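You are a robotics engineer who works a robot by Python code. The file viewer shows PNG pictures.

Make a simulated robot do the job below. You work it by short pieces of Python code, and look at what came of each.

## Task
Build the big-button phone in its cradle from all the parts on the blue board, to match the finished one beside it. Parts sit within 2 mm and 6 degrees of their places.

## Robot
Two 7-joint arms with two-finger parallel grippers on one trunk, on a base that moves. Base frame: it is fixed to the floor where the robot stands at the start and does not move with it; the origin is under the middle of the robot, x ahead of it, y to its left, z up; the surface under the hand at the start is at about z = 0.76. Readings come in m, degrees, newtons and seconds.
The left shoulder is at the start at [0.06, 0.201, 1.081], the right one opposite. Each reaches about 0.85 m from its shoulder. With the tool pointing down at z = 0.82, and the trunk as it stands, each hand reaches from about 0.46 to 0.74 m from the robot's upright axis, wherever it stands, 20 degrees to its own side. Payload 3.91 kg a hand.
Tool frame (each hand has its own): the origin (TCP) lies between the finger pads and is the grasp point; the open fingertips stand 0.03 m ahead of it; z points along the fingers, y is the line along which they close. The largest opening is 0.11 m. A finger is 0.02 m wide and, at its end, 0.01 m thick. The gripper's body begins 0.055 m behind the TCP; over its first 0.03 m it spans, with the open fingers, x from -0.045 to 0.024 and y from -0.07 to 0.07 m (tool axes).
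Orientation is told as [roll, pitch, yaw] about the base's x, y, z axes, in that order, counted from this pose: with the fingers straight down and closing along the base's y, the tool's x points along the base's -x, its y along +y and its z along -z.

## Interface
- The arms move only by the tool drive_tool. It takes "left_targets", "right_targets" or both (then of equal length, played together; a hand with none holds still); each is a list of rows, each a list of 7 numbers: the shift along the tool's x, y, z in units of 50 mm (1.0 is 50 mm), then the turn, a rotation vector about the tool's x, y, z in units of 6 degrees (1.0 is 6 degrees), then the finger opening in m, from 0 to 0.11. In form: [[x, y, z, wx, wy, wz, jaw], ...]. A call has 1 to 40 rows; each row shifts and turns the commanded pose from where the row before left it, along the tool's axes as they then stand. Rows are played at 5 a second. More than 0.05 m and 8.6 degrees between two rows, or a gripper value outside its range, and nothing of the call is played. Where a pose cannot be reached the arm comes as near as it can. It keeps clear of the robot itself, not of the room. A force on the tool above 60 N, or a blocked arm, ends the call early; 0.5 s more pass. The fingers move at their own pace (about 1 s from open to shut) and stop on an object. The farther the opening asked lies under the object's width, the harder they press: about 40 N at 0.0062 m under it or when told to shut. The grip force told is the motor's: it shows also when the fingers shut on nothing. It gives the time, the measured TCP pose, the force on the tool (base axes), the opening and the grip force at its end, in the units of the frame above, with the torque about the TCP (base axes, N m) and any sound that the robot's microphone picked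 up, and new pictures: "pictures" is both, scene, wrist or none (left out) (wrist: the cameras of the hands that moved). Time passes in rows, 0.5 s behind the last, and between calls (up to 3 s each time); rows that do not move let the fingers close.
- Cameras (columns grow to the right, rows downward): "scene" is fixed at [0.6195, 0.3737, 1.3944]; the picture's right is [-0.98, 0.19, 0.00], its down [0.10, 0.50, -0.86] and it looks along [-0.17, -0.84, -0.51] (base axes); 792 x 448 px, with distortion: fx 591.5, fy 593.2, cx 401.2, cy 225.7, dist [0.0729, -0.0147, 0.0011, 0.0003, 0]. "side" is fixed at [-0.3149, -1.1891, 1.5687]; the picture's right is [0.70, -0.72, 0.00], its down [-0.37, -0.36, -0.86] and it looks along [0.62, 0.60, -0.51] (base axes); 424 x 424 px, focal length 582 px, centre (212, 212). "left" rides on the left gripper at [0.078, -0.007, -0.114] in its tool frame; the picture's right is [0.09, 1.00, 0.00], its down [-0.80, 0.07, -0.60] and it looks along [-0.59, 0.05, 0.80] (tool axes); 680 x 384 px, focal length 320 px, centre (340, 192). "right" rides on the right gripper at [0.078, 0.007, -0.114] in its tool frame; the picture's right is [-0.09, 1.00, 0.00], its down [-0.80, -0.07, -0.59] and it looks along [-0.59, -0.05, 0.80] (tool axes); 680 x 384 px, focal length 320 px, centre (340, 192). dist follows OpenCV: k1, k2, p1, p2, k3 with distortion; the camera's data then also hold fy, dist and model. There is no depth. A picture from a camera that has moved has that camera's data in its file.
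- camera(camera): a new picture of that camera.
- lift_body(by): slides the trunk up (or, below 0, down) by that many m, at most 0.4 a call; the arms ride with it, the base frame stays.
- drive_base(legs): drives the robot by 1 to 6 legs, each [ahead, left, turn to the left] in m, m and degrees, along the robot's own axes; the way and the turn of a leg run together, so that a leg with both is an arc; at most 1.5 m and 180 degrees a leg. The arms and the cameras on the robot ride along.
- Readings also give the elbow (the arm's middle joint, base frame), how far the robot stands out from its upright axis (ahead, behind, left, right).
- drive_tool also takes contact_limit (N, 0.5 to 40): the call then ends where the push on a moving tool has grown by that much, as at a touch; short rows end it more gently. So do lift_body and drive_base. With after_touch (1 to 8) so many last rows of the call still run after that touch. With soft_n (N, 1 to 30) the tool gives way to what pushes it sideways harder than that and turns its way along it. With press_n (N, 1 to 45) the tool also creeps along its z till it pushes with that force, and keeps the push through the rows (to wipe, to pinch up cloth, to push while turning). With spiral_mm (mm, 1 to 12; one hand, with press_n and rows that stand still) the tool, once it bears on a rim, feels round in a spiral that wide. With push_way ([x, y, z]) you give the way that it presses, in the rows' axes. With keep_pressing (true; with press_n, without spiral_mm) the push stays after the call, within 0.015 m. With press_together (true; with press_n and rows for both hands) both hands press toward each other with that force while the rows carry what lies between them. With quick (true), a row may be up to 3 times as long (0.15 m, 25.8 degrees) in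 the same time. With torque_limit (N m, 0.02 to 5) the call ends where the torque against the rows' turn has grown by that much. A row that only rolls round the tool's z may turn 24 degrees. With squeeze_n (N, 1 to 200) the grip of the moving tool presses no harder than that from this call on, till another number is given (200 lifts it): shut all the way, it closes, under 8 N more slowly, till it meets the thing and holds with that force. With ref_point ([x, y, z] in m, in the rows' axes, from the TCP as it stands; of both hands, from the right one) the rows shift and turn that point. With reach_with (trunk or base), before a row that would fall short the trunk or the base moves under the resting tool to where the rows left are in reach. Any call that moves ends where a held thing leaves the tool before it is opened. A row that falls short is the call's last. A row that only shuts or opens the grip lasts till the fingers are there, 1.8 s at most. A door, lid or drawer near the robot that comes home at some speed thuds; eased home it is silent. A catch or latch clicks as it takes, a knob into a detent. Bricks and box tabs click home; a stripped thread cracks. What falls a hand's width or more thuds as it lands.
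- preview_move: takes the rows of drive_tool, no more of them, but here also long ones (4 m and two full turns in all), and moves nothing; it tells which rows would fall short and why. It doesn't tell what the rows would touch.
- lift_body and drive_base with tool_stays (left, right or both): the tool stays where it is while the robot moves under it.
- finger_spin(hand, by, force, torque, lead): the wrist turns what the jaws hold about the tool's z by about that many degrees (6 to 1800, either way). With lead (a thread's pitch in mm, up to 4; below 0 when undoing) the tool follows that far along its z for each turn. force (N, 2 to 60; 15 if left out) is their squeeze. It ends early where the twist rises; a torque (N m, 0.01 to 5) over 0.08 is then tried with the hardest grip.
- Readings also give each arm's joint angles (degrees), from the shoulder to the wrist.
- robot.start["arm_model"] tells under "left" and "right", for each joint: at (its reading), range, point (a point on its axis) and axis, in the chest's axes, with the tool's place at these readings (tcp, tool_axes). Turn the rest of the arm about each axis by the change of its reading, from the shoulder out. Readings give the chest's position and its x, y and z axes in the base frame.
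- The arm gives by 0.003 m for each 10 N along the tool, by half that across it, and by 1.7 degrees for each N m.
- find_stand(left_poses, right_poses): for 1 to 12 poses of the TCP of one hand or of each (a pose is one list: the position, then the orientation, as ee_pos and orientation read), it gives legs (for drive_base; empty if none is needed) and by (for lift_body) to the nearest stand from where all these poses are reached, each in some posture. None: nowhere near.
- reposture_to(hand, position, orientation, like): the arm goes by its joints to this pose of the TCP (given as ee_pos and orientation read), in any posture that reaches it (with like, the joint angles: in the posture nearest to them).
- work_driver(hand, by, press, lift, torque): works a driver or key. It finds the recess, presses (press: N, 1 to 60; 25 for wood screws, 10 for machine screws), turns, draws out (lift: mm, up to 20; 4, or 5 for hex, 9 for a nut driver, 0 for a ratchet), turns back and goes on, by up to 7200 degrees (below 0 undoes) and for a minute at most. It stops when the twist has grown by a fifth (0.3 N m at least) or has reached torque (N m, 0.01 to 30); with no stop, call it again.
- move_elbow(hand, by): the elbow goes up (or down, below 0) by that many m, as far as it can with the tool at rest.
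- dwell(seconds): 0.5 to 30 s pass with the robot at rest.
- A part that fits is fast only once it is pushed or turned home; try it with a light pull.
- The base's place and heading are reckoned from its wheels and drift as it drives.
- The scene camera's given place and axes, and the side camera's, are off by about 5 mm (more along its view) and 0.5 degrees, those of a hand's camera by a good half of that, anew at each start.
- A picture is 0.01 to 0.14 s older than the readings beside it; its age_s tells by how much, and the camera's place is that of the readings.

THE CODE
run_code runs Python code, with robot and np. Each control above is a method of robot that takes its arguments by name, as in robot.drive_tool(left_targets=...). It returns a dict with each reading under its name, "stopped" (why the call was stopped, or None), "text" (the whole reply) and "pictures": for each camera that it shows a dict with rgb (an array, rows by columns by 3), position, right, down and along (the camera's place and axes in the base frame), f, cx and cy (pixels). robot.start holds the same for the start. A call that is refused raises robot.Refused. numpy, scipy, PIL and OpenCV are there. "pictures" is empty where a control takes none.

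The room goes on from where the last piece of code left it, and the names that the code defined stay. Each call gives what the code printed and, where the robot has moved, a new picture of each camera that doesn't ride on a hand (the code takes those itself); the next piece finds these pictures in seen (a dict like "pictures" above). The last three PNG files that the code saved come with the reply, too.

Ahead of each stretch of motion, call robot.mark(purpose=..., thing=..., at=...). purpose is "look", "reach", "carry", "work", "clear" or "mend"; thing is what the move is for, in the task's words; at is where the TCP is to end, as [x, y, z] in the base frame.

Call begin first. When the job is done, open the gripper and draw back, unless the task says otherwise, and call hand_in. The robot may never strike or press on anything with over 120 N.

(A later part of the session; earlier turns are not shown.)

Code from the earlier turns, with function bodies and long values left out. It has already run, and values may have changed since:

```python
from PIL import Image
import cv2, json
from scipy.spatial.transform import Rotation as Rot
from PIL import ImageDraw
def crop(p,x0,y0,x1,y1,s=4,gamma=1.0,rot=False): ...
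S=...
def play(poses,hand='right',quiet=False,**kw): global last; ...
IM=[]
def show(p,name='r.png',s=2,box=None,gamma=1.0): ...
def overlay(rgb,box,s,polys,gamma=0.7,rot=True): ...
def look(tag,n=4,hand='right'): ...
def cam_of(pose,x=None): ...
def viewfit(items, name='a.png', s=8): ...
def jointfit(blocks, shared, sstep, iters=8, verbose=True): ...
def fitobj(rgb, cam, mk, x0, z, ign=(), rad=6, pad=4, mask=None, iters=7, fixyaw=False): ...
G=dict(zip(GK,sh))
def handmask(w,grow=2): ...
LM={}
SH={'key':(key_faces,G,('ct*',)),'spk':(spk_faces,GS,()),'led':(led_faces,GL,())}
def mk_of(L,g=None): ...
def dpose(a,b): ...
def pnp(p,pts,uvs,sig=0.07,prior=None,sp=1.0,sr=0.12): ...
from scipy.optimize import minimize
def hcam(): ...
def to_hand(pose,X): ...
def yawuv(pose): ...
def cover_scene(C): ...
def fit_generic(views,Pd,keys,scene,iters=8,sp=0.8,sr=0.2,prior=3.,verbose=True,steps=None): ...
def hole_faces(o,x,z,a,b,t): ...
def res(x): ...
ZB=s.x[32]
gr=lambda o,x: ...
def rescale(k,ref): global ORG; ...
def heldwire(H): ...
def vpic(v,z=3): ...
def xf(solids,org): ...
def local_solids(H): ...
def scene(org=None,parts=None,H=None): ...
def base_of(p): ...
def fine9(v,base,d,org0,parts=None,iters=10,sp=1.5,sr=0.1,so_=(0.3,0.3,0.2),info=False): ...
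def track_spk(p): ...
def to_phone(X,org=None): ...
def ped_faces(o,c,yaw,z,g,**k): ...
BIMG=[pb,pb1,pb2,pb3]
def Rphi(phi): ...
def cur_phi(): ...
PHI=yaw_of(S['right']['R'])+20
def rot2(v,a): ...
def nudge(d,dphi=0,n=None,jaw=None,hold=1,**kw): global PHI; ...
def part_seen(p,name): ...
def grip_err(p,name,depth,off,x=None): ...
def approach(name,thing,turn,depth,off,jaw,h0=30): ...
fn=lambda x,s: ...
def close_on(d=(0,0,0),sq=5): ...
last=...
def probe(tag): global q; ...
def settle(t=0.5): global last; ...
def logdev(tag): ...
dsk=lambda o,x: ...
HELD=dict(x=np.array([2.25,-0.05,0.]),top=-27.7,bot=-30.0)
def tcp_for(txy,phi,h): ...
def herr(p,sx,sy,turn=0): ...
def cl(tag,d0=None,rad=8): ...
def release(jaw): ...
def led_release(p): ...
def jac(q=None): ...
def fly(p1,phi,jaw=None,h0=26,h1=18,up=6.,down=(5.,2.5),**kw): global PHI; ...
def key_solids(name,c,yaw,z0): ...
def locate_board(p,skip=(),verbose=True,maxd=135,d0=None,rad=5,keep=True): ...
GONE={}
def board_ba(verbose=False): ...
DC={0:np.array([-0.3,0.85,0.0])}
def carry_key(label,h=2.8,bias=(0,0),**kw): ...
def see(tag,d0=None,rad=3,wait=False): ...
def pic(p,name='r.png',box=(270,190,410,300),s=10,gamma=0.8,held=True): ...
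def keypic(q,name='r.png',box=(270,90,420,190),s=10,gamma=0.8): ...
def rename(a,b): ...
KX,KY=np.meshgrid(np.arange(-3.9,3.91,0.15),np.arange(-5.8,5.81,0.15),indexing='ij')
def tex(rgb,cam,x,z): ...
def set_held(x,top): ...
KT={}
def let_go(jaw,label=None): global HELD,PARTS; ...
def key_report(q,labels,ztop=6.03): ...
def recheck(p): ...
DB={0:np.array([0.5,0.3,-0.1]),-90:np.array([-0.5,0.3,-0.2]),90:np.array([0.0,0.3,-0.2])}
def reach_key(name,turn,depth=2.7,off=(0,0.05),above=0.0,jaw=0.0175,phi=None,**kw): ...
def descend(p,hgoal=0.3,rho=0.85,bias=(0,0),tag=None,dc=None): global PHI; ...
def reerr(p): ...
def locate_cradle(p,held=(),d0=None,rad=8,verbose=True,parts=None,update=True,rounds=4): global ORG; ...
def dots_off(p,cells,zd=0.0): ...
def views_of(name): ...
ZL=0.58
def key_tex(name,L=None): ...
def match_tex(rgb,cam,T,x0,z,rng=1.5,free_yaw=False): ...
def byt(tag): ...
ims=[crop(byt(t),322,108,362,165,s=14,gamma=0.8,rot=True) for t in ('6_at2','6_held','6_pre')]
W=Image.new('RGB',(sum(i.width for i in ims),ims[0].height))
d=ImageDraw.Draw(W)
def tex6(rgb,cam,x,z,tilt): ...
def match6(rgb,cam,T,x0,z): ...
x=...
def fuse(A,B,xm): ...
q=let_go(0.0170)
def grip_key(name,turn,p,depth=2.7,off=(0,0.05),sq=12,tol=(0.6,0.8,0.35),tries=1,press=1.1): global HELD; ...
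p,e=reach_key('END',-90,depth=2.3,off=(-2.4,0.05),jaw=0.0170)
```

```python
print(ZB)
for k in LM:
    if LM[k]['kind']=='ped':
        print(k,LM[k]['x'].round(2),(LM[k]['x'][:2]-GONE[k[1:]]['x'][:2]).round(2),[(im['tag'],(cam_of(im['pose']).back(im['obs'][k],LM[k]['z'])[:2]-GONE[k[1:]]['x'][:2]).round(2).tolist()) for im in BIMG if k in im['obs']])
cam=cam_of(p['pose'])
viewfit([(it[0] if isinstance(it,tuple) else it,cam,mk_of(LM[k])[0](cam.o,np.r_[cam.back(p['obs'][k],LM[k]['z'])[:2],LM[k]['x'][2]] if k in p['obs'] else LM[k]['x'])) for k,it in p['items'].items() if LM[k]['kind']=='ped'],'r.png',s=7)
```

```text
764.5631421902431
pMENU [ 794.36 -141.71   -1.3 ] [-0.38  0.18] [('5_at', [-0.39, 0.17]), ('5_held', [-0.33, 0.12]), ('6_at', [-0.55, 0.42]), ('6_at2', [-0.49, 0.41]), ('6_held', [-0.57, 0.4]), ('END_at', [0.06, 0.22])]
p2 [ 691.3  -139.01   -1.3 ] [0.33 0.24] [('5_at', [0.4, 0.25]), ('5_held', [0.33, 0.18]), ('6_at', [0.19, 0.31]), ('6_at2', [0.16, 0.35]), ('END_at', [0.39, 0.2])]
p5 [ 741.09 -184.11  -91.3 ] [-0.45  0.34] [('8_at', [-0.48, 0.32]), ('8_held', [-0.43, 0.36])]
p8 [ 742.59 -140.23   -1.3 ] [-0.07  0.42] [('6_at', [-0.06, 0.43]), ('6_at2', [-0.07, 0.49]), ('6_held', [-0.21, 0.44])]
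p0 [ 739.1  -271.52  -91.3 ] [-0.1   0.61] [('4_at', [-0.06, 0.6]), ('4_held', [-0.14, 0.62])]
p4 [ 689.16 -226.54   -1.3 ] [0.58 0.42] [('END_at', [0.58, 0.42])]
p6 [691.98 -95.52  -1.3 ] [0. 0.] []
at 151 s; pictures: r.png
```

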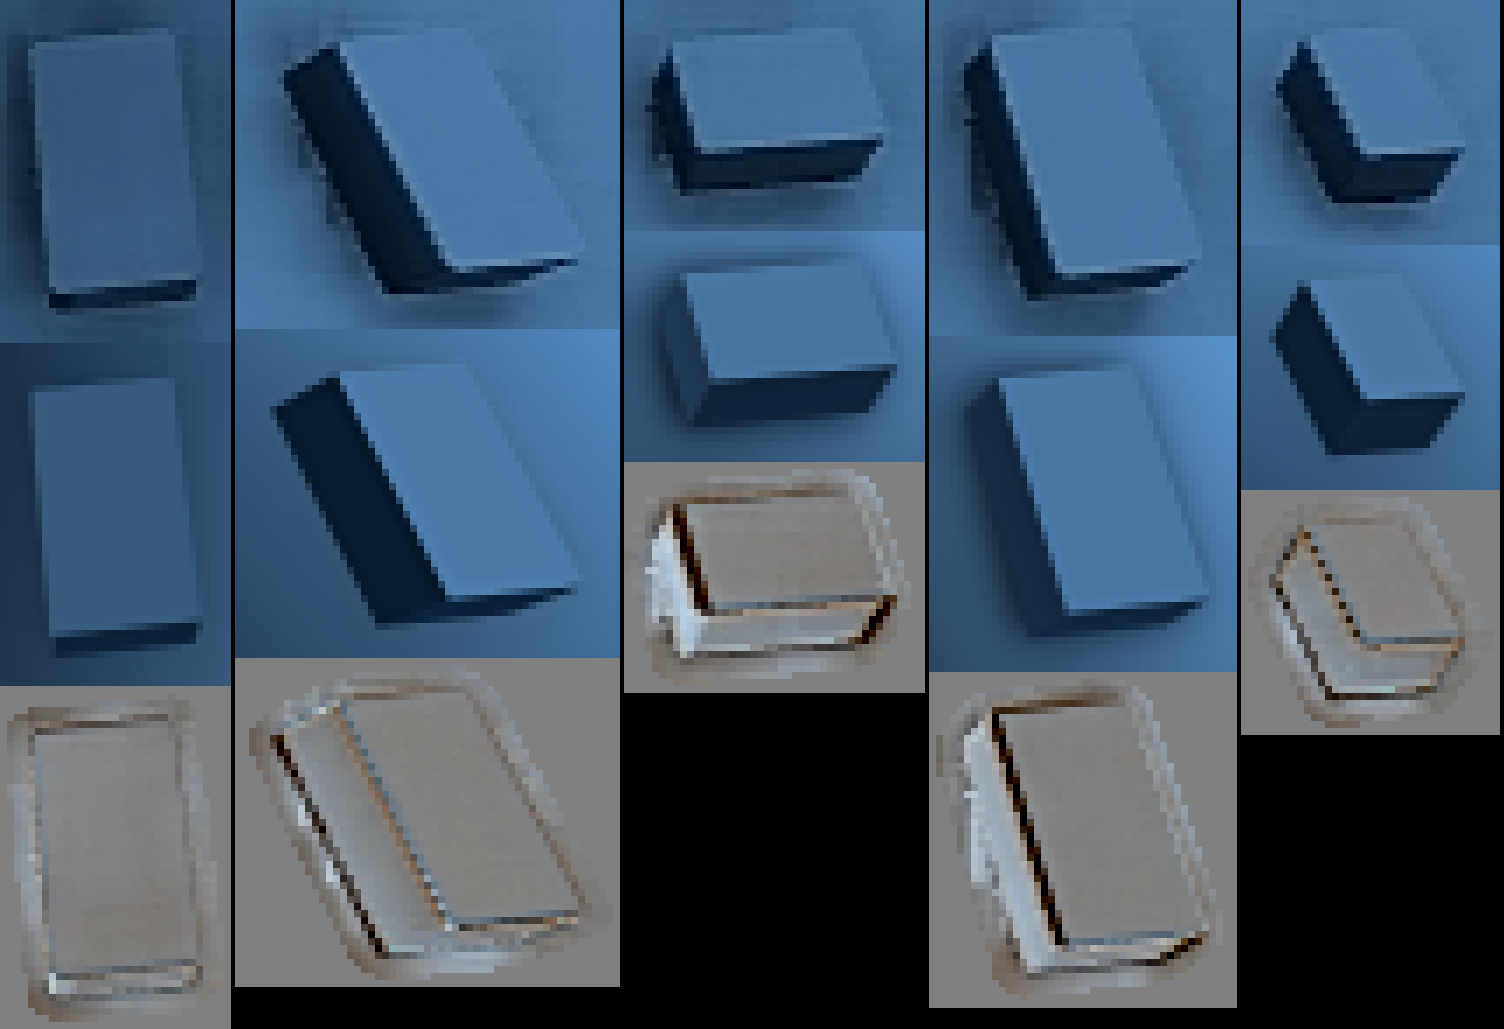

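```python
AL={**GONE,**LM}
# poses from keys only
for im in BIMG:
    kk=[k for k in im['obs'] if k in AL and AL[k]['kind']=='key']
    if len(kk)>=3:
        im['pose'],e=pnp(im,np.array([[*AL[k]['x'][:2],AL[k]['z']] for k in kk]),np.array([im['obs'][k] for k in kk]),sig=0.1,prior=base_of(im),sp=2.0,sr=0.1); im['d']=dpose(im['pose'],base_of(im))
blocks=[]
for im in BIMG:
    if len([k for k in im['obs'] if k in AL and AL[k]['kind']=='key'])<3: continue
    cam=cam_of(im['pose']); m=handmask(im['w'])
    for k in im.get('items',{}):
        if k in LM and LM[k]['kind']=='ped' and k[1:] in GONE:
            c=GONE[k[1:]]['x'][:2].copy(); yw=LM[k]['x'][2]
            fn=lambda x,s,cam=cam,c=c,yw=yw:(cam,prism(place(rect(s[3],s[2]),c+0.02*np.tanh(x),yw),s[1],s[0],cam.o,'p',yaw=yw))
            s0=np.array([771.7,765.2,13.8,8.8]); b=dict(x=np.zeros(2),step=np.array([0.3,0.3]),fn=fn,k=k,im=im)
            b['patch']=Patch(im['rgb'],*fn(b['x'],s0),pad=4,ign=(),mask=m); blocks.append(b)
print(len(blocks)); sP=jointfit(blocks,s0,0.2,iters=7)
viewfit([(b['patch'],*b['fn'](b['x'],sP)) for b in blocks[-8:]],'r.png',s=5)
```

```text
23
0 6810902 [771.81 764.86  13.99   9.1 ]
1 2234026 [771.87 764.97  13.98   9.13]
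2 2322851 [771.88 765.02  14.     9.15]
3 2278856 [771.9  765.03  14.01   9.17]
4 2322889 [771.9  765.02  14.03   9.15]
5 2284366 [771.92 765.03  14.04   9.16]
6 2261895 [771.91 765.03  14.04   9.16]
at 151 s; pictures: r.png
```

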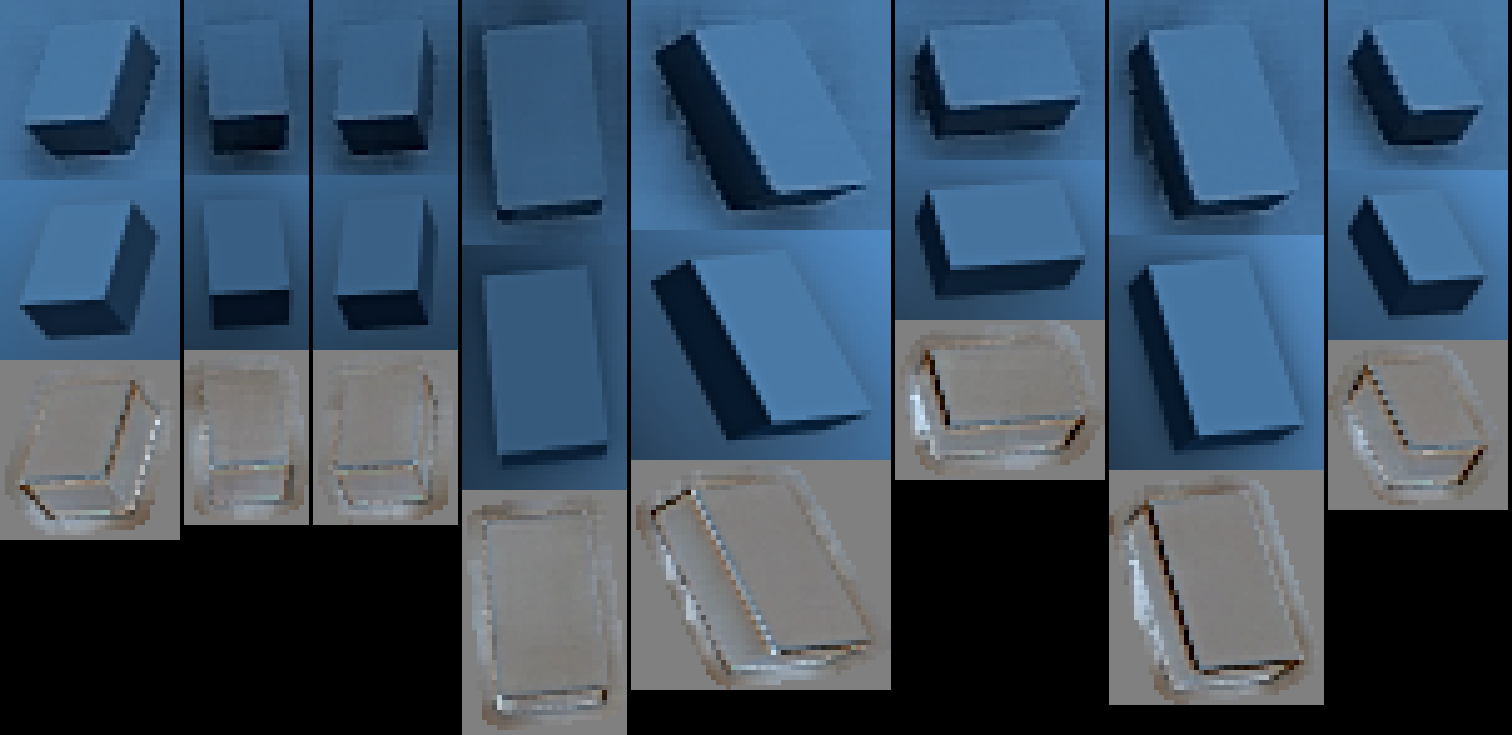

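```python
GP=dict(pa=14.0,pb=9.1,hp=6.9); ZP=771.9; SH['ped']=(SH['ped'][0],GP,SH['ped'][2])
for k in LM:
    if LM[k]['kind']=='ped' and k[1:] in GONE: LM[k]['z']=ZP; LM[k]['x'][:2]=GONE[k[1:]]['x'][:2]
for im in BIMG:
    cam=cam_of(im['pose']); m=handmask(im['w'])
    for k in list(im.get('items',{})):
        if k in LM and LM[k]['kind']=='ped' and k[1:] in GONE:
            L=LM[k]; mk,ign=mk_of(L); x,it=fitobj(im['rgb'],cam,mk,L['x'],L['z'],ign,rad=2,mask=m,iters=5,fixyaw=True); im['obs'][k]=cam.proj([x[0],x[1],ZP]); im['yaws'][k]=x[2]
board_ba(); board_ba()
for k in LM:
    if LM[k]['kind']=='ped': print(k,(LM[k]['x'][:2]-GONE[k[1:]]['x'][:2]).round(2),[(cam_of(im['pose']).back(im['obs'][k],LM[k]['z'])[:2]-LM[k]['x'][:2]).round(2).tolist() for im in BIMG if k in im['obs']])
print(p['pose'][0].round(2),p['d'].round(2),grip_err(p,'END',2.3,(-2.4,0.05),LM['END']['x']).round(2))
_gk=grip_key
def grip_key(name,*a,**k):
    q=_gk(name,*a,**k)
    if q is not None: LM['p'+name]['z']=ZP
    return q
```

```text
pMENU [-0.09 -0.03] [[-0.01, -0.03], [0.02, -0.03], [-0.13, 0.04], [-0.11, 0.02], [-0.12, 0.03], [0.08, 0.02]]
p2 [-0.03 -0.04] [[0.06, 0.04], [0.02, 0.02], [-0.04, -0.04], [-0.03, -0.01], [0.08, -0.03], [0.05, 0.01], [-0.08, 0.04]]
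p5 [ 0.07 -0.04] [[-0.12, 0.06], [-0.04, 0.05], [-0.02, -0.04], [0.01, -0.04], [0.18, 0.01]]
p8 [0.12 0.09] [[-0.04, -0.03], [-0.03, -0.01], [-0.07, -0.03], [0.08, 0.03]]
p0 [0.08 0.04] [[0.02, 0.01], [-0.02, -0.01]]
p4 [ 0.22 -0.07] [[0.0, 0.0]]
p6 [-0.06 -0.05] []
[ 793.17 -188.2   806.93] [-0.73 -0.33  1.47 -0.03 -0.04  0.13] [ 0.3  -0.01 -0.98]
at 151 s; pictures: none, as the robot has not moved
```

```python
DB[-90]=np.array([-0.6,-0.4,1.0])
q=grip_key('END',-90,p,depth=2.3,off=(-2.4,0.05),tol=(0.8,0.8,0.5))
overlay(q['rgb'],(300,100,390,165),10,heldwire(HELD),0.7).save('r2.png')
assert 0.0080<last['right_width']<0.0100 and 1.5<30+HELD['top']<3.2 and HELD['x'][0]<-0.6
DC[-90]=np.array([-1.3,1.1,0.9])
p=carry_key('END',h=3.0); recheck(p)
pic(p,'r.png',box=(280,90,410,175),s=10,gamma=0.6)
```

```text
END_at2 true [ 793.26 -187.68  806.61] dev [-0.9   0.18  1.97 -0.02 -0.07  0.14] n 8 rms 0.22  
   to go [ 0.19 -0.53 -0.65]
t 153.7 pos [ 0.6807 -0.4463  0.806 ] err mm [-1.3  1.9  2.5] ori [-0.1, 0.1, -111.5] F [-0.3, 0.4, 0.5] w 0.0089 g 12.9 | stop: None ["right joints allow a turn about the tool's z of: [110.0, -270.0]"]
END_held true [ 792.65 -187.68  805.04] dev [-1.51  0.19  1.5  -0.05 -0.02  0.08] n 6 rms 0.15  
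in hand: before [ -1.87   0.26 -28.35] after [ -1.86   0.83 -26.78] fz 0.5 label [-2.26 -0.09 90.  ] ncc 0.90 -> x -1.84 depth 2.45 yaw before -0.1
t 157.1 pos [ 0.2679 -0.3892  0.8161] err mm [-0.4  2.5  3. ] ori [-0.2, 0.1, -111.6] F [0.2, 0.4, 0.9] w 0.0089 g 12.5 | stop: None ["right joints allow a turn about the tool's z of: [200.0, -300.0]"]
END_pre true [ 384.74 -274.08  814.61] dev [-1.37  2.19  1.55 -0.17 -0.05  0.02] phone [-0.39 -0.47 -0.27] ncc 0.82 cost 0.58 1
   to go (u,v), height, dyaw [ 0.21 -1.02  3.65  0.15]
   label in hand [-1.89 -0.11 89.83] ncc 0.92 model [-1.84 -0.03 90.  ]
at 157 s; pictures: scene, side, r2.png, r.png
```

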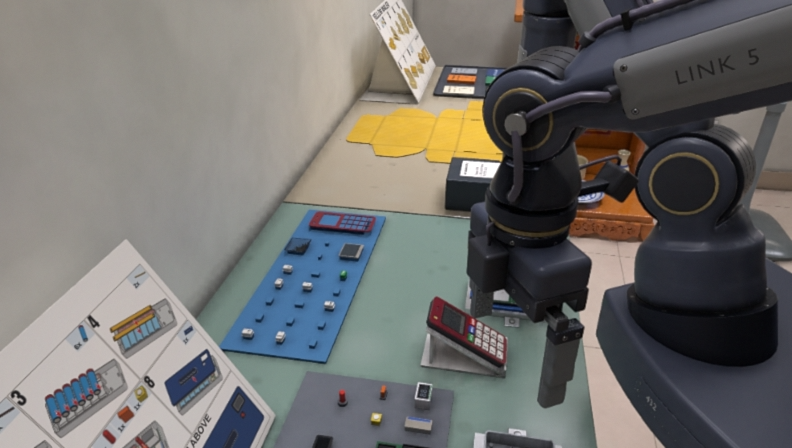

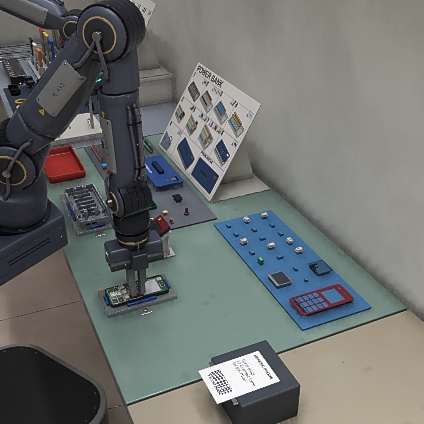

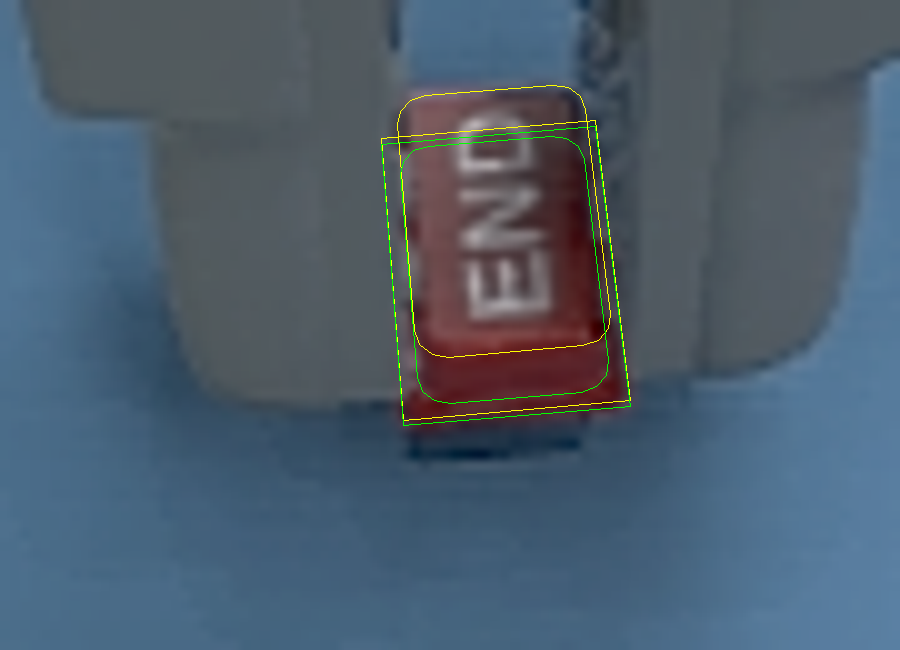

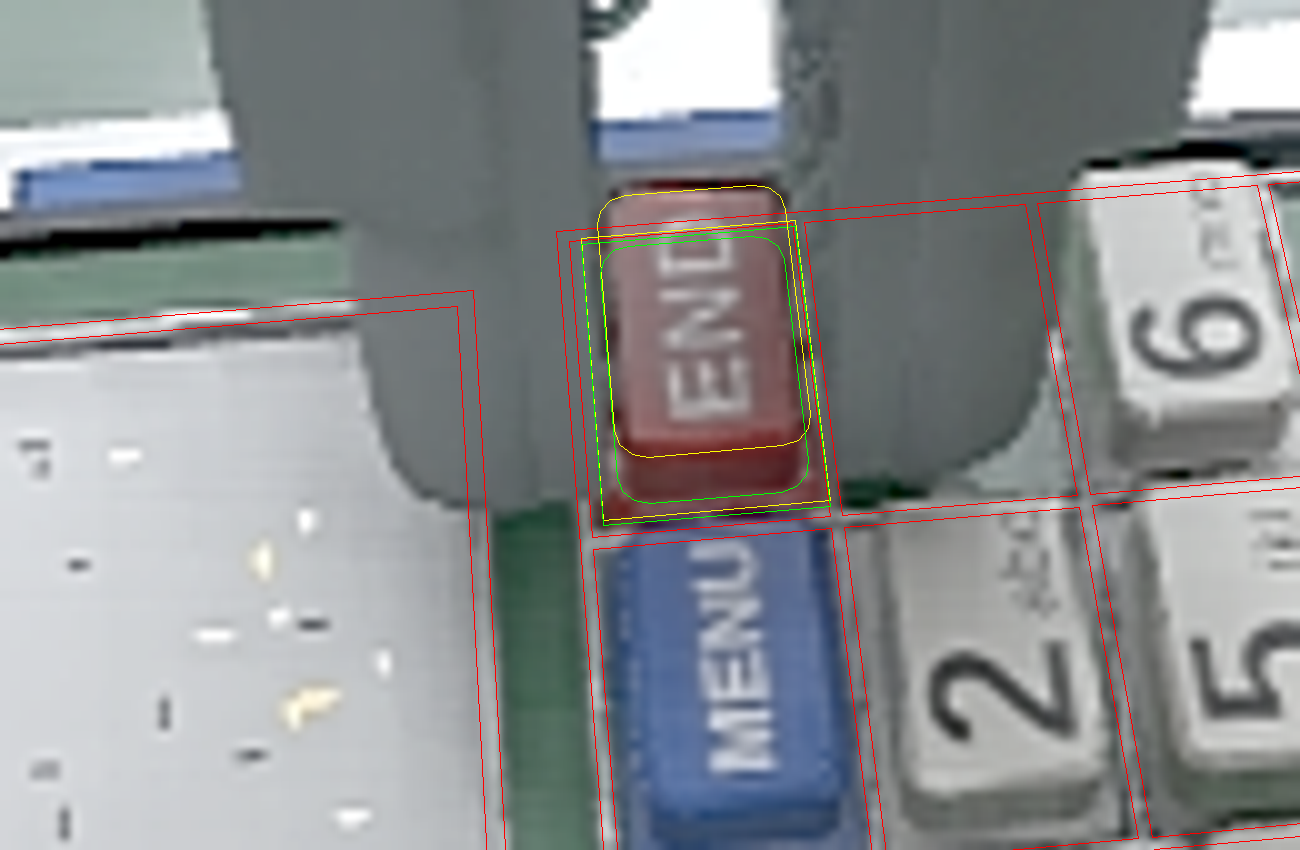

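```python
set_held([-2.25,-0.05,90],-26.85); recheck(p); reerr(p)
DC[-90]=np.array([-1.3,1.4,1.1])
p=descend(p,hgoal=0.3,rho=0.7); recheck(p)
pic(p,'r.png',box=(280,90,410,175),s=10,gamma=0.6)
```

```text
label in hand [-2.26 -0.07 89.86] ncc 0.91 model [-2.25 -0.05 90.  ]
   now to go [ 0.22 -1.43  4.34  0.15]
t 158.0 pos [ 0.2665 -0.3889  0.8121] err mm [-1.6  4.   2.9] ori [-0.1, 0.1, -111.6] F [0.0, 1.0, 0.0] w 0.0089 g 13.1 | stop: None ["right joints allow a turn about the tool's z of: [200.0, -300.0]"]
END_dn true [ 384.81 -275.48  811.47] dev [-1.49  1.99  2.31 -0.29 -0.03 -0.02] phone [-0.44 -0.48 -0.3 ] ncc 0.80 cost 0.57 1
   to go (u,v), height, dyaw [0.05 0.   1.2  0.13]
   label in hand [-2.27 -0.07 90.02] ncc 0.92 model [-2.25 -0.05 90.  ]
at 158 s; pictures: scene, side, r.png
```

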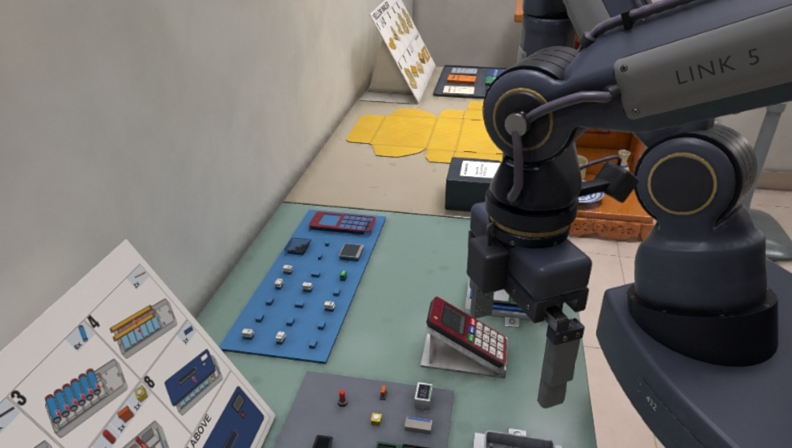

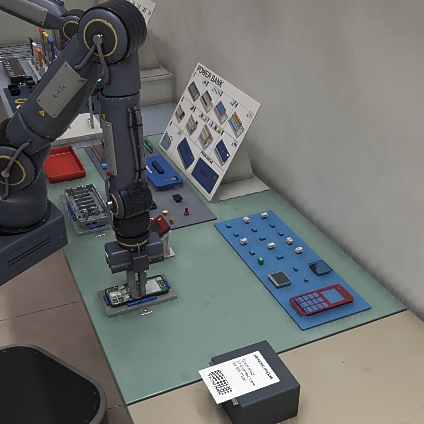

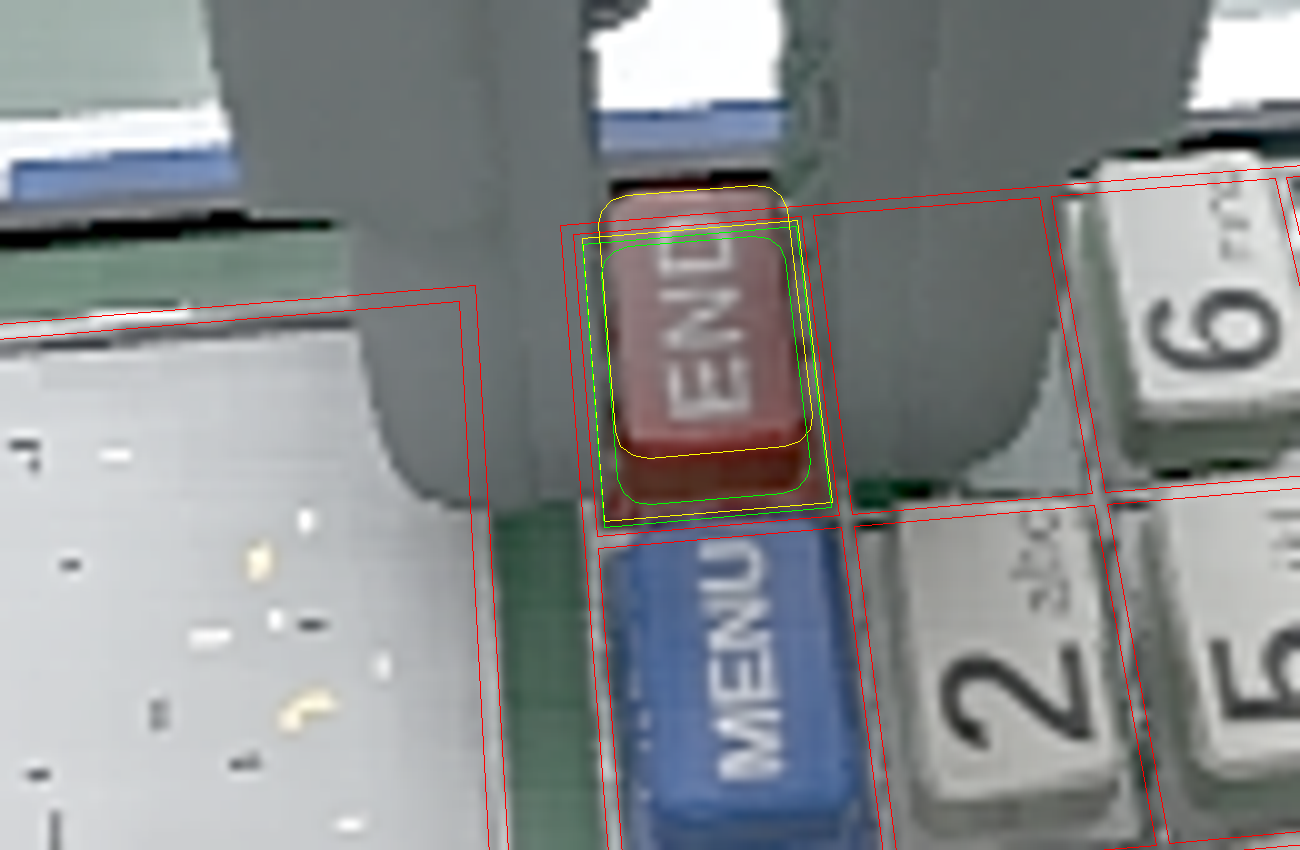

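```python
r=nudge((0,0,-1.0),n=1,hold=0)
p=see('END_dn2',p['d']); recheck(p)
```

```text
t 158.5 pos [ 0.2665 -0.389   0.8118] err mm [-1.6  3.9  3.6] ori [-0.1, 0.2, -111.5] F [0.0, 1.0, 2.3] w 0.0089 g 12.3 | stop: None ["right joints allow a turn about the tool's z of: [210.0, -300.0]"]
END_dn2 true [ 384.83 -275.58  811.1 ] dev [-1.47  1.88  2.94 -0.26 -0.02 -0.02] phone [-0.46 -0.51 -0.27] ncc 0.75 cost 0.58 0
   to go (u,v), height, dyaw [0.02 0.03 0.83 0.12]
   label in hand [-2.27 -0.06 90.13] ncc 0.92 model [-2.25 -0.05 90.  ]
at 159 s; pictures: scene, side
```

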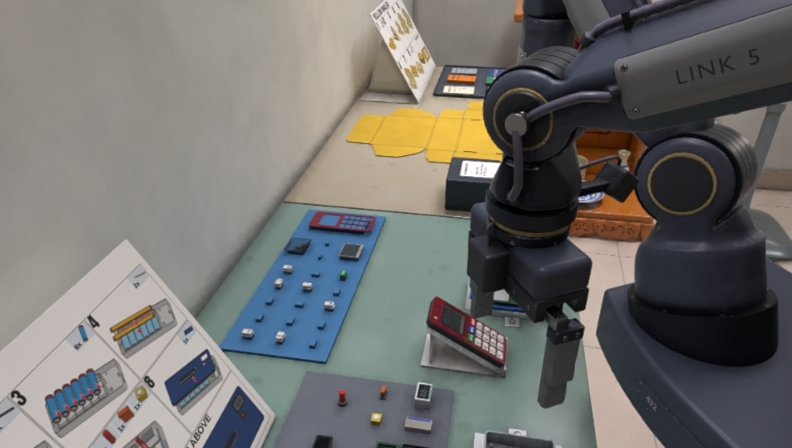

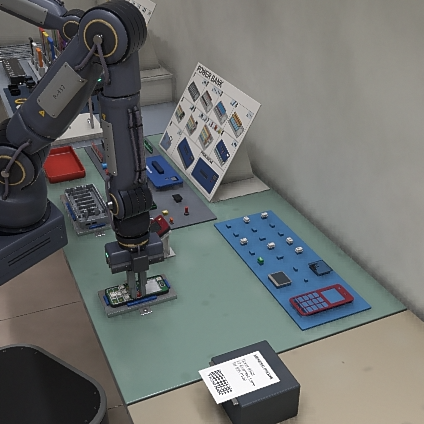

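```python
q=let_go(0.0150); key_report(q,['6','MENU','2'])
keypic(q,'r.png',box=(260,50,410,180),s=8)
```

```text
t 159.3 pos [ 0.2672 -0.3899  0.8106] err mm [-0.9  3.   2.4] ori [-0.2, 0.2, -111.5] F [-0.1, 0.8, 0.4] w 0.0149 g 0.1 | stop: None ["right joints allow a turn about the tool's z of: [210.0, -300.0]"]
END_rel true [ 384.29 -275.95  809.74] dev [-2.02  1.51  1.59 -0.22 -0.07 -0.02] phone [-0.49 -0.54 -0.24] ncc 0.71 cost 0.56 0
   key END off [-0.03 -0.28] yaw -0.2 ncc 0.96
   key 6 off [-0.12 -0.18] yaw -1.8 ncc 0.83
   key MENU off [-0.1  -0.23] yaw 0.3 ncc 0.89
   key 2 off [0.27 0.  ] yaw -0.1 ncc 0.96
at 159 s; pictures: scene, side, r.png
```

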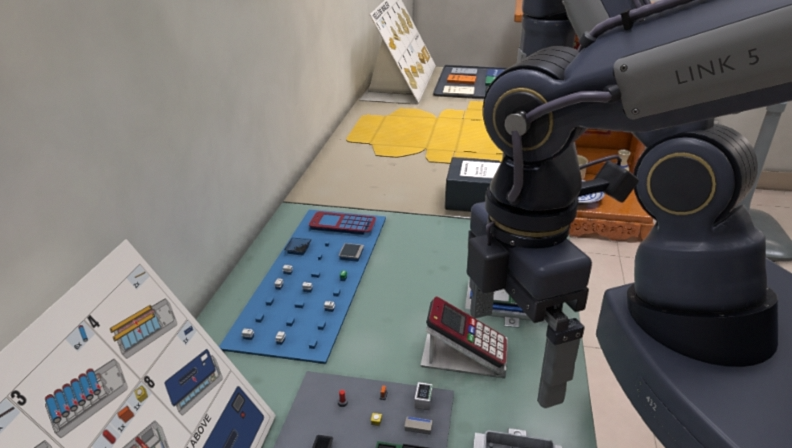

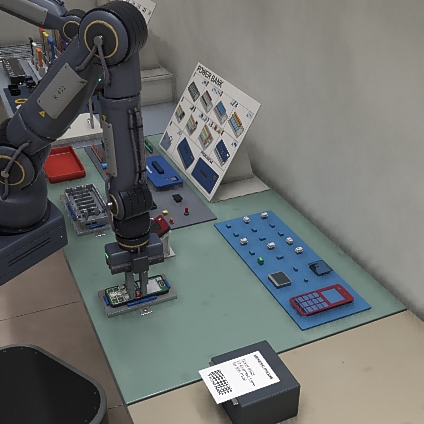

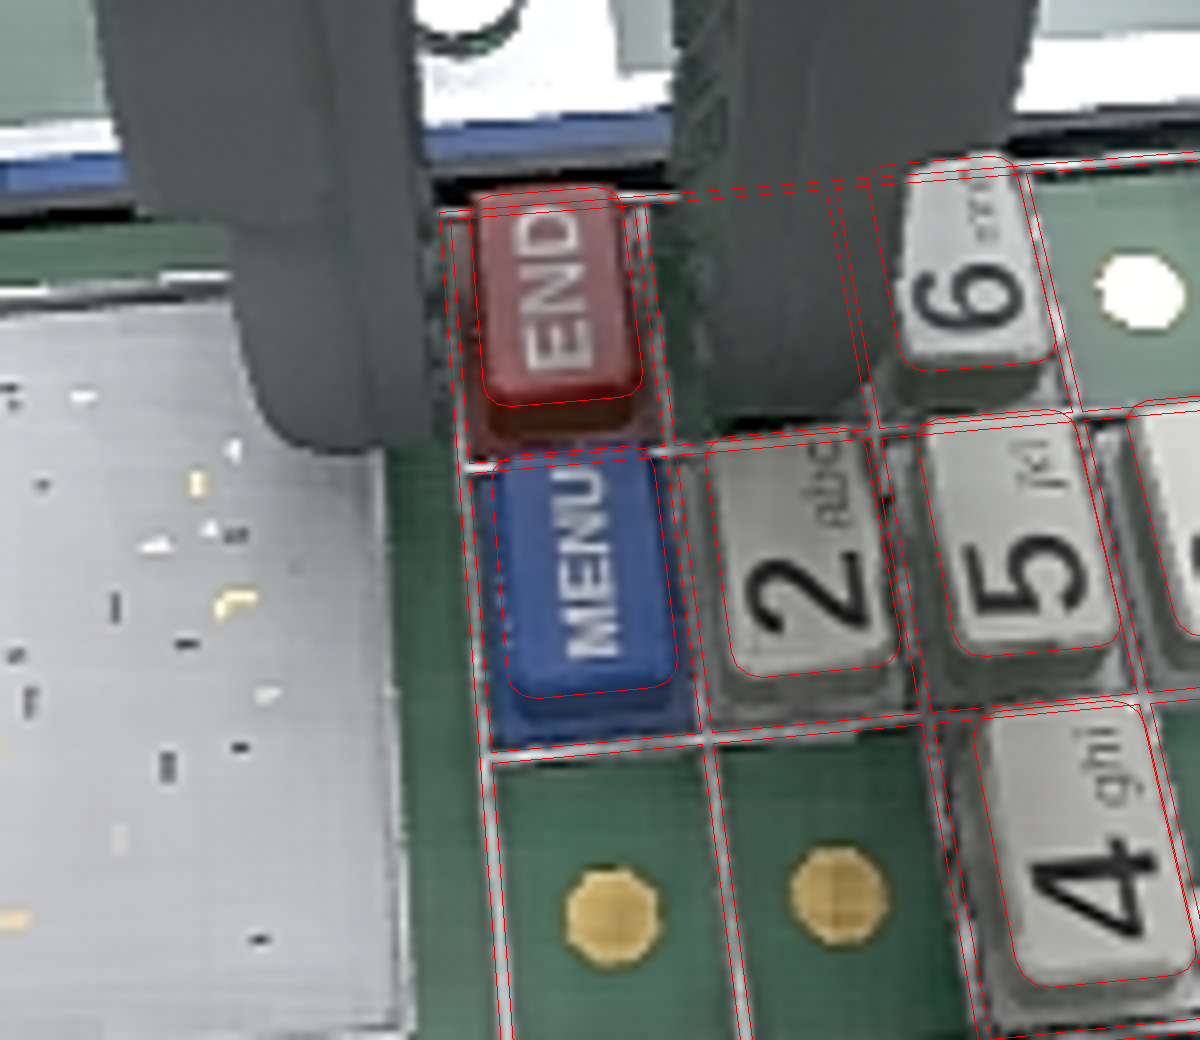

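```python
def grip_key(name,turn,p,depth=2.7,off=(0,0.05),sq=12,tol=(0.6,0.8,0.35),tries=1,press=0.9):
    global HELD
    board_ba(); L=LM[name]
    for k in range(tries):
        e=grip_err(p,name,depth,off,L['x']); eh=rot2(e[:2],-PHI)
        if abs(eh[0])<tol[0] and abs(eh[1])<tol[1] and abs(e[2])<tol[2]: break
        db=DB[int(round(PHI/90))*90]; nudge(e+0.2*(p['d'][:3]-db),n=2,hold=0,quiet=True)
        d0=p['d']; p=look(name+'_at2'); locate_board(p,d0=d0,rad=3); print('   to go',grip_err(p,name,depth,off,L['x']).round(2))
    T,_=key_tex(name); X=np.r_[L['x'][:2],L['z']]; A=to_hand(p['pose'],X)
    if 30+A[2]<depth-1.0: print('too shallow',A); return None
    s=S['right']
    play([(s['p'],s['R'],0.0)]*(5 if press else 2)+([(s['p']-[0,0,press/1000],s['R'],0.0)] if press else []),squeeze_n=sq)
    q=look(name+'_held'); locate_board(q,skip=(name,),d0=p['d'],rad=2)
    B=to_hand(q['pose'],X); ky=-turn; fz=last['right_contact_force'][2]
    x,c=match_tex(q['rgb'],hcam(),T,[B[0],0.05,ky],B[2]); k=(78+B[0])/(114-B[2])
    z=B[2] if fz>1.2 else max(B[2],fuse(A,B,x[0])[1]); xx=x[0]-k*(z-B[2])
    print('in hand: before',A.round(2),'after',B.round(2),'fz',fz,'label',x.round(2),'ncc %.2f'%c,'-> x %.2f depth %.2f'%(xx,30+z),'yaw before',round((L['x'][2]-yawuv(q['pose'])-ky+180)%360-180,2))
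    HELD=dict(name=name,turn=turn,img=q,T=T); set_held([xx,0.5*x[1],ky],z)
    GONE[name]=LM.pop(name); LM['p'+name]=dict(kind='ped',x=np.r_[L['x'][:2],np.round((L['x'][2]+1.3)/90)*90-1.3],z=ZP,n=1)
    return q
DB[0]=np.array([0.0,0.3,1.2]); DB[-90]=np.array([-0.9,0.0,1.5]); DB[90]=np.array([-0.3,0.3,1.3])
p,e=reach_key('#',-90,depth=2.3,off=(-2.4,0.05),jaw=0.019)
q=grip_key('#',-90,p,depth=2.3,off=(-2.4,0.05),tol=(0.9,0.8,0.6))
overlay(q['rgb'],(300,100,390,165),10,heldwire(HELD),0.7).save('r2.png')
assert 0.0080<last['right_width']<0.0100 and 1.5<30+HELD['top']<3.3 and HELD['x'][0]<-0.6
DC[-90]=np.array([-1.4,1.5,1.6])
p=carry_key('#',h=3.0); recheck(p)
pic(p,'r.png',box=(280,90,410,175),s=10,gamma=0.6)
```

```text
t 163.2 pos [ 0.7165 -0.3637  0.8082] err mm [-0.7  1.8  3.4] ori [-0.1, 0.0, -21.6] F [1.0, 0.4, -0.4] w 0.0188 g 0.0 | stop: None ["right joints allow a turn about the tool's z of: [190.0, -190.0]"]
#_at true [799.2  -97.35 806.92] dev [ 0.21  0.77  2.16 -0.12  0.04  0.08] n 7 rms 0.14  
to go [-0.08 -0.39 -0.96] seen dyaw -0.18
#_at2 true [799.41 -97.82 805.57] dev [ 0.52  0.55  1.57 -0.11  0.03  0.  ] n 7 rms 0.22  
   to go [-0.32  0.16  0.38]
t 166.2 pos [ 0.7166 -0.3642  0.8065] err mm [-0.5  1.5  3.4] ori [0.0, -0.1, -21.6] F [-0.5, -0.5, 1.9] w 0.0089 g 14.8 | stop: None ["right joints allow a turn about the tool's z of: [190.0, -190.0]"]
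#_held true [798.83 -98.18 804.95] dev [-0.06  0.19  1.85  0.02 -0.01  0.02] n 5 rms 0.10  
in hand: before [ -2.72   0.2  -27.32] after [ -2.2    0.43 -26.69] fz 1.9 label [-2.41  0.05 90.  ] ncc 0.94 -> x -2.41 depth 3.31 yaw before 0.33
Traceback (most recent call last):
  File "code139", line 25, in <module>
    assert 0.0080<last['right_width']<0.0100 and 1.5<30+HELD['top']<3.3 and HELD['x'][0]<-0.6
           ^^^^^^^^^^^^^^^^^^^^^^^^^^^^^^^^^^^^^^^^^^^^^^^^^^^^^^^^^^^^^^^^^^^^^^^^^^^^^^^^^^
AssertionError
at 166 s; pictures: scene, side, r2.png
```

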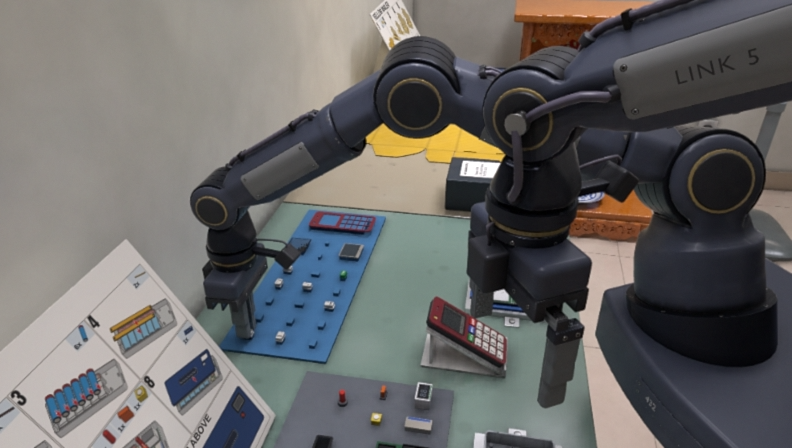

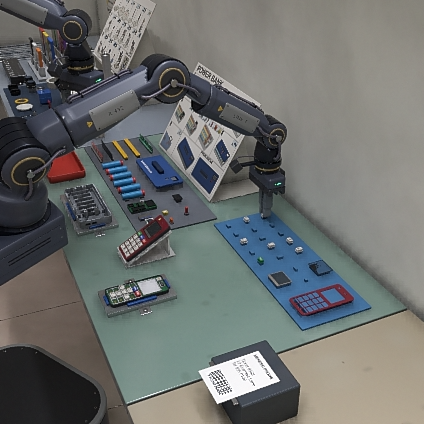

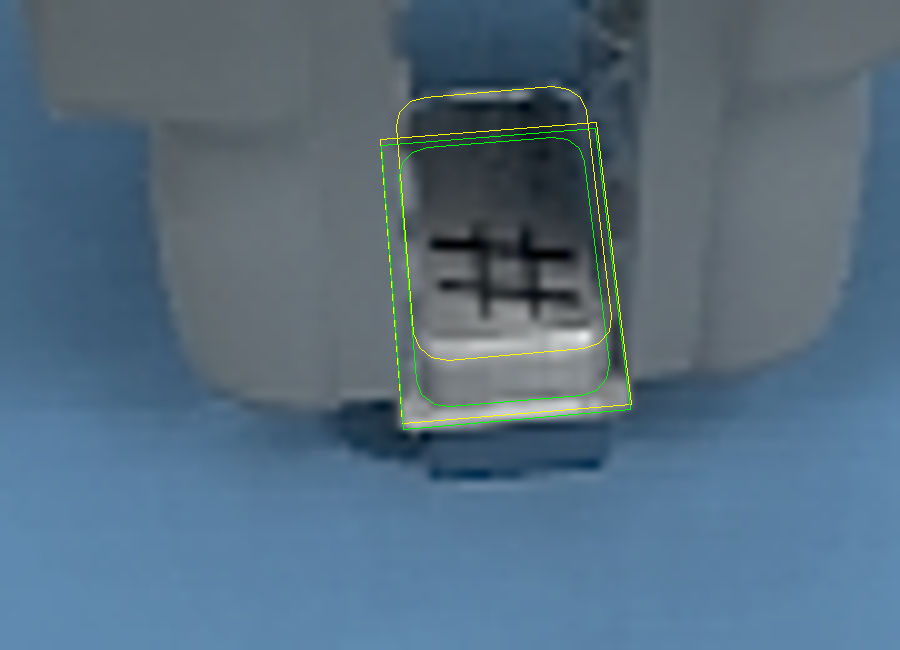

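```python
DB[0]=np.array([0.2,0.5,1.7]); DC[-90]=np.array([-1.4,1.5,1.7])
p=carry_key('#',h=3.2); recheck(p)
pic(p,'r.png',box=(280,90,410,175),s=10,gamma=0.6)
```

```text
t 170.2 pos [ 0.2195 -0.372   0.8144] err mm [-1.9  2.3  2.8] ori [0.0, -0.1, -111.8] F [-0.4, 0.1, -0.7] w 0.0089 g 15.0 | stop: None ["right joints allow a turn about the tool's z of: [210.0, -300.0]"]
#_pre true [ 334.16 -274.28  813.35] dev [-1.86  1.74  1.75 -0.03 -0.21 -0.05] phone [-0.29 -0.53 -0.27] ncc 0.80 cost 0.58 1
   to go (u,v), height, dyaw [ 0.67 -0.16  3.24  0.28]
   label in hand [-2.53  0.08 89.87] ncc 0.96 model [-2.41  0.02 90.  ]
at 170 s; pictures: scene, side, r.png
```

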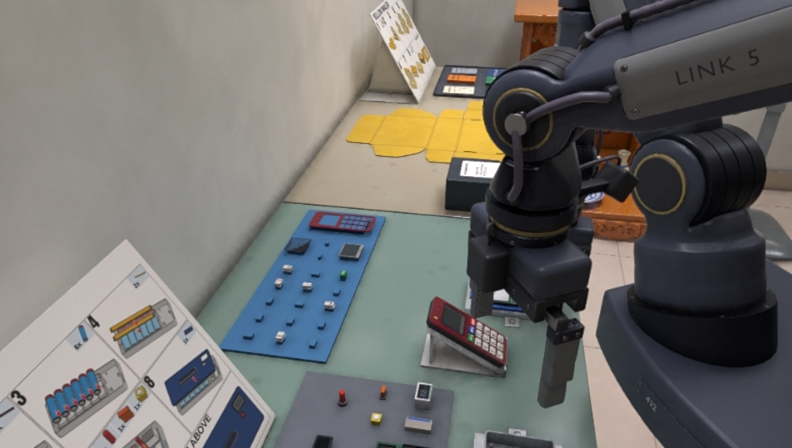

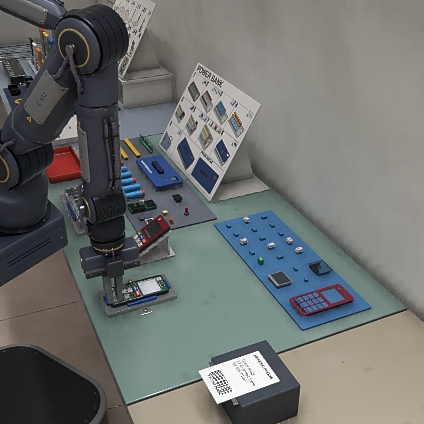

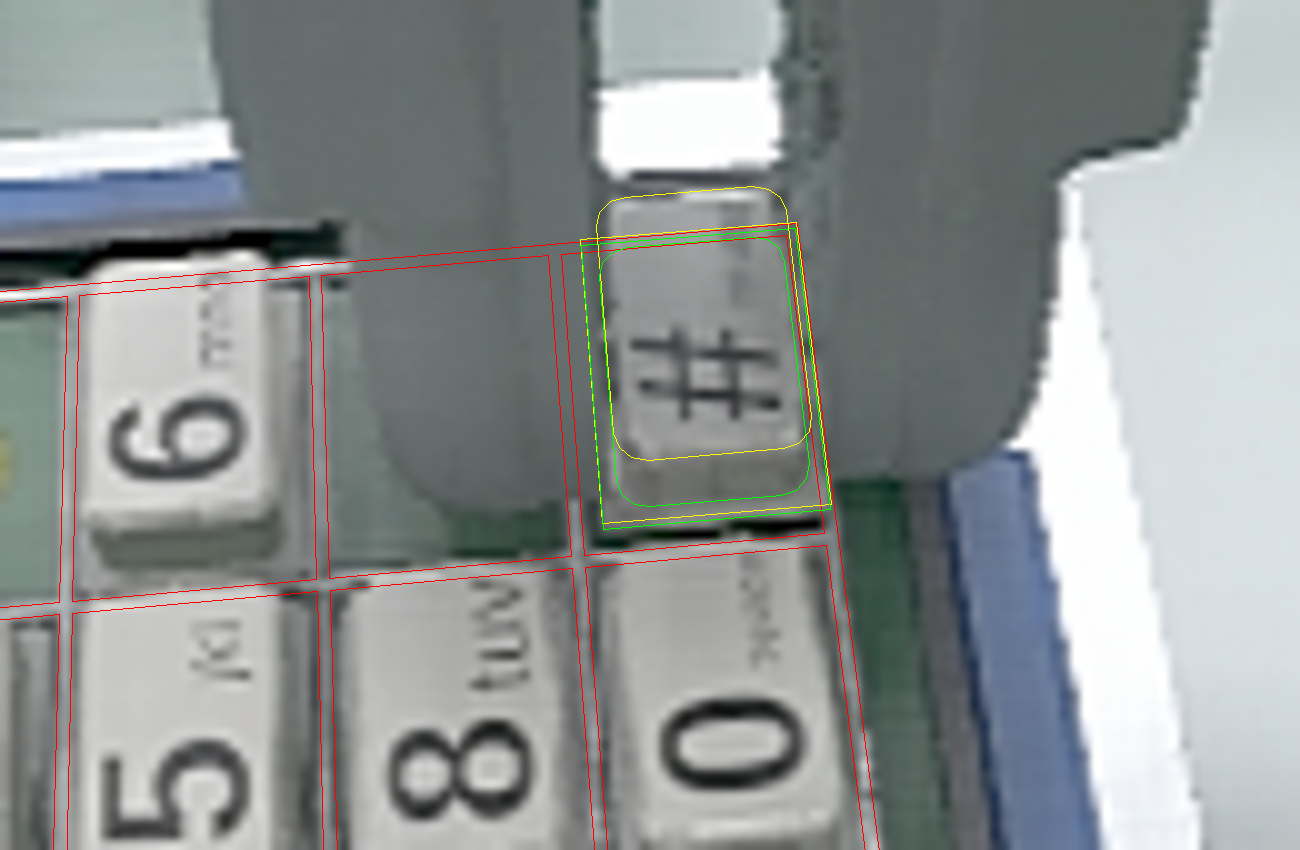

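```python
set_held([-2.42,0.04,90],-26.9); reerr(p)
p=descend(p,hgoal=0.3,rho=0.85); recheck(p)
```

```text
now to go [ 0.66 -0.17  3.03  0.28]
t 171.0 pos [ 0.2205 -0.3715  0.813 ] err mm [-1.4  3.1  4.1] ori [0.0, 0.0, -111.8] F [0.9, -0.6, 3.3] w 0.0089 g 14.6 | stop: None ["right joints allow a turn about the tool's z of: [210.0, -300.0]"]
#_dn true [ 334.67 -274.02  811.05] dev [-1.94  2.13  2.17 -0.11 -0.16  0.04] phone [-0.23 -0.51 -0.29] ncc 0.81 cost 0.58 1
   to go (u,v), height, dyaw [ 0.2  -0.41  0.73  0.26]
   label in hand [-2.43  0.08 89.98] ncc 0.97 model [-2.42  0.04 90.  ]
at 171 s; pictures: scene, side
```

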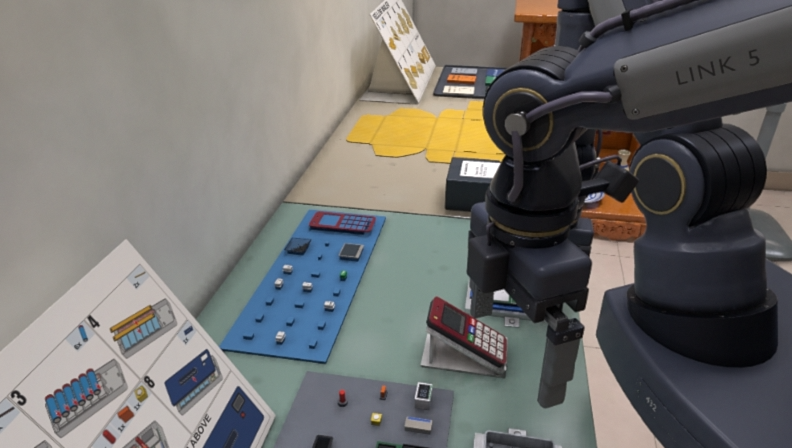

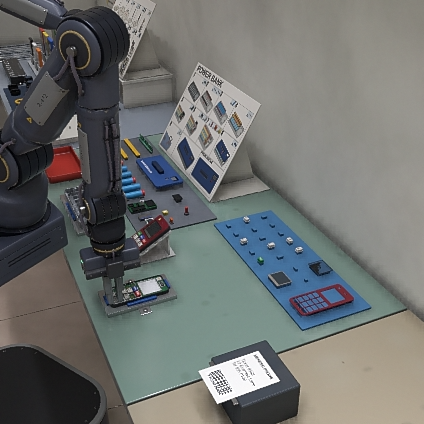

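```python
q=let_go(0.0150); key_report(q,['6','0','8'])
keypic(q,'r.png',box=(280,50,430,180),s=8)
```

```text
t 172.3 pos [ 0.2213 -0.3718  0.812 ] err mm [-0.6  2.8  3.1] ori [-0.1, 0.0, -111.8] F [-0.4, -0.1, 0.6] w 0.0149 g 0.1 | stop: None ["right joints allow a turn about the tool's z of: [210.0, -300.0]"]
#_rel true [ 334.46 -274.21  810.04] dev [-2.16  1.94  1.17 -0.05 -0.11 -0.03] phone [-0.29 -0.51 -0.28] ncc 0.74 cost 0.62 1
   key # off [-0.2   0.19] yaw -0.1 ncc 0.95
   key 6 off [ 0.07 -0.17] yaw 0.2 ncc 0.96
   key 0 off [-0.1  -0.06] yaw -0.4 ncc 0.99
   key 8 off [-0.3   0.13] yaw -0.0 ncc 0.97
at 172 s; pictures: scene, side, r.png
```

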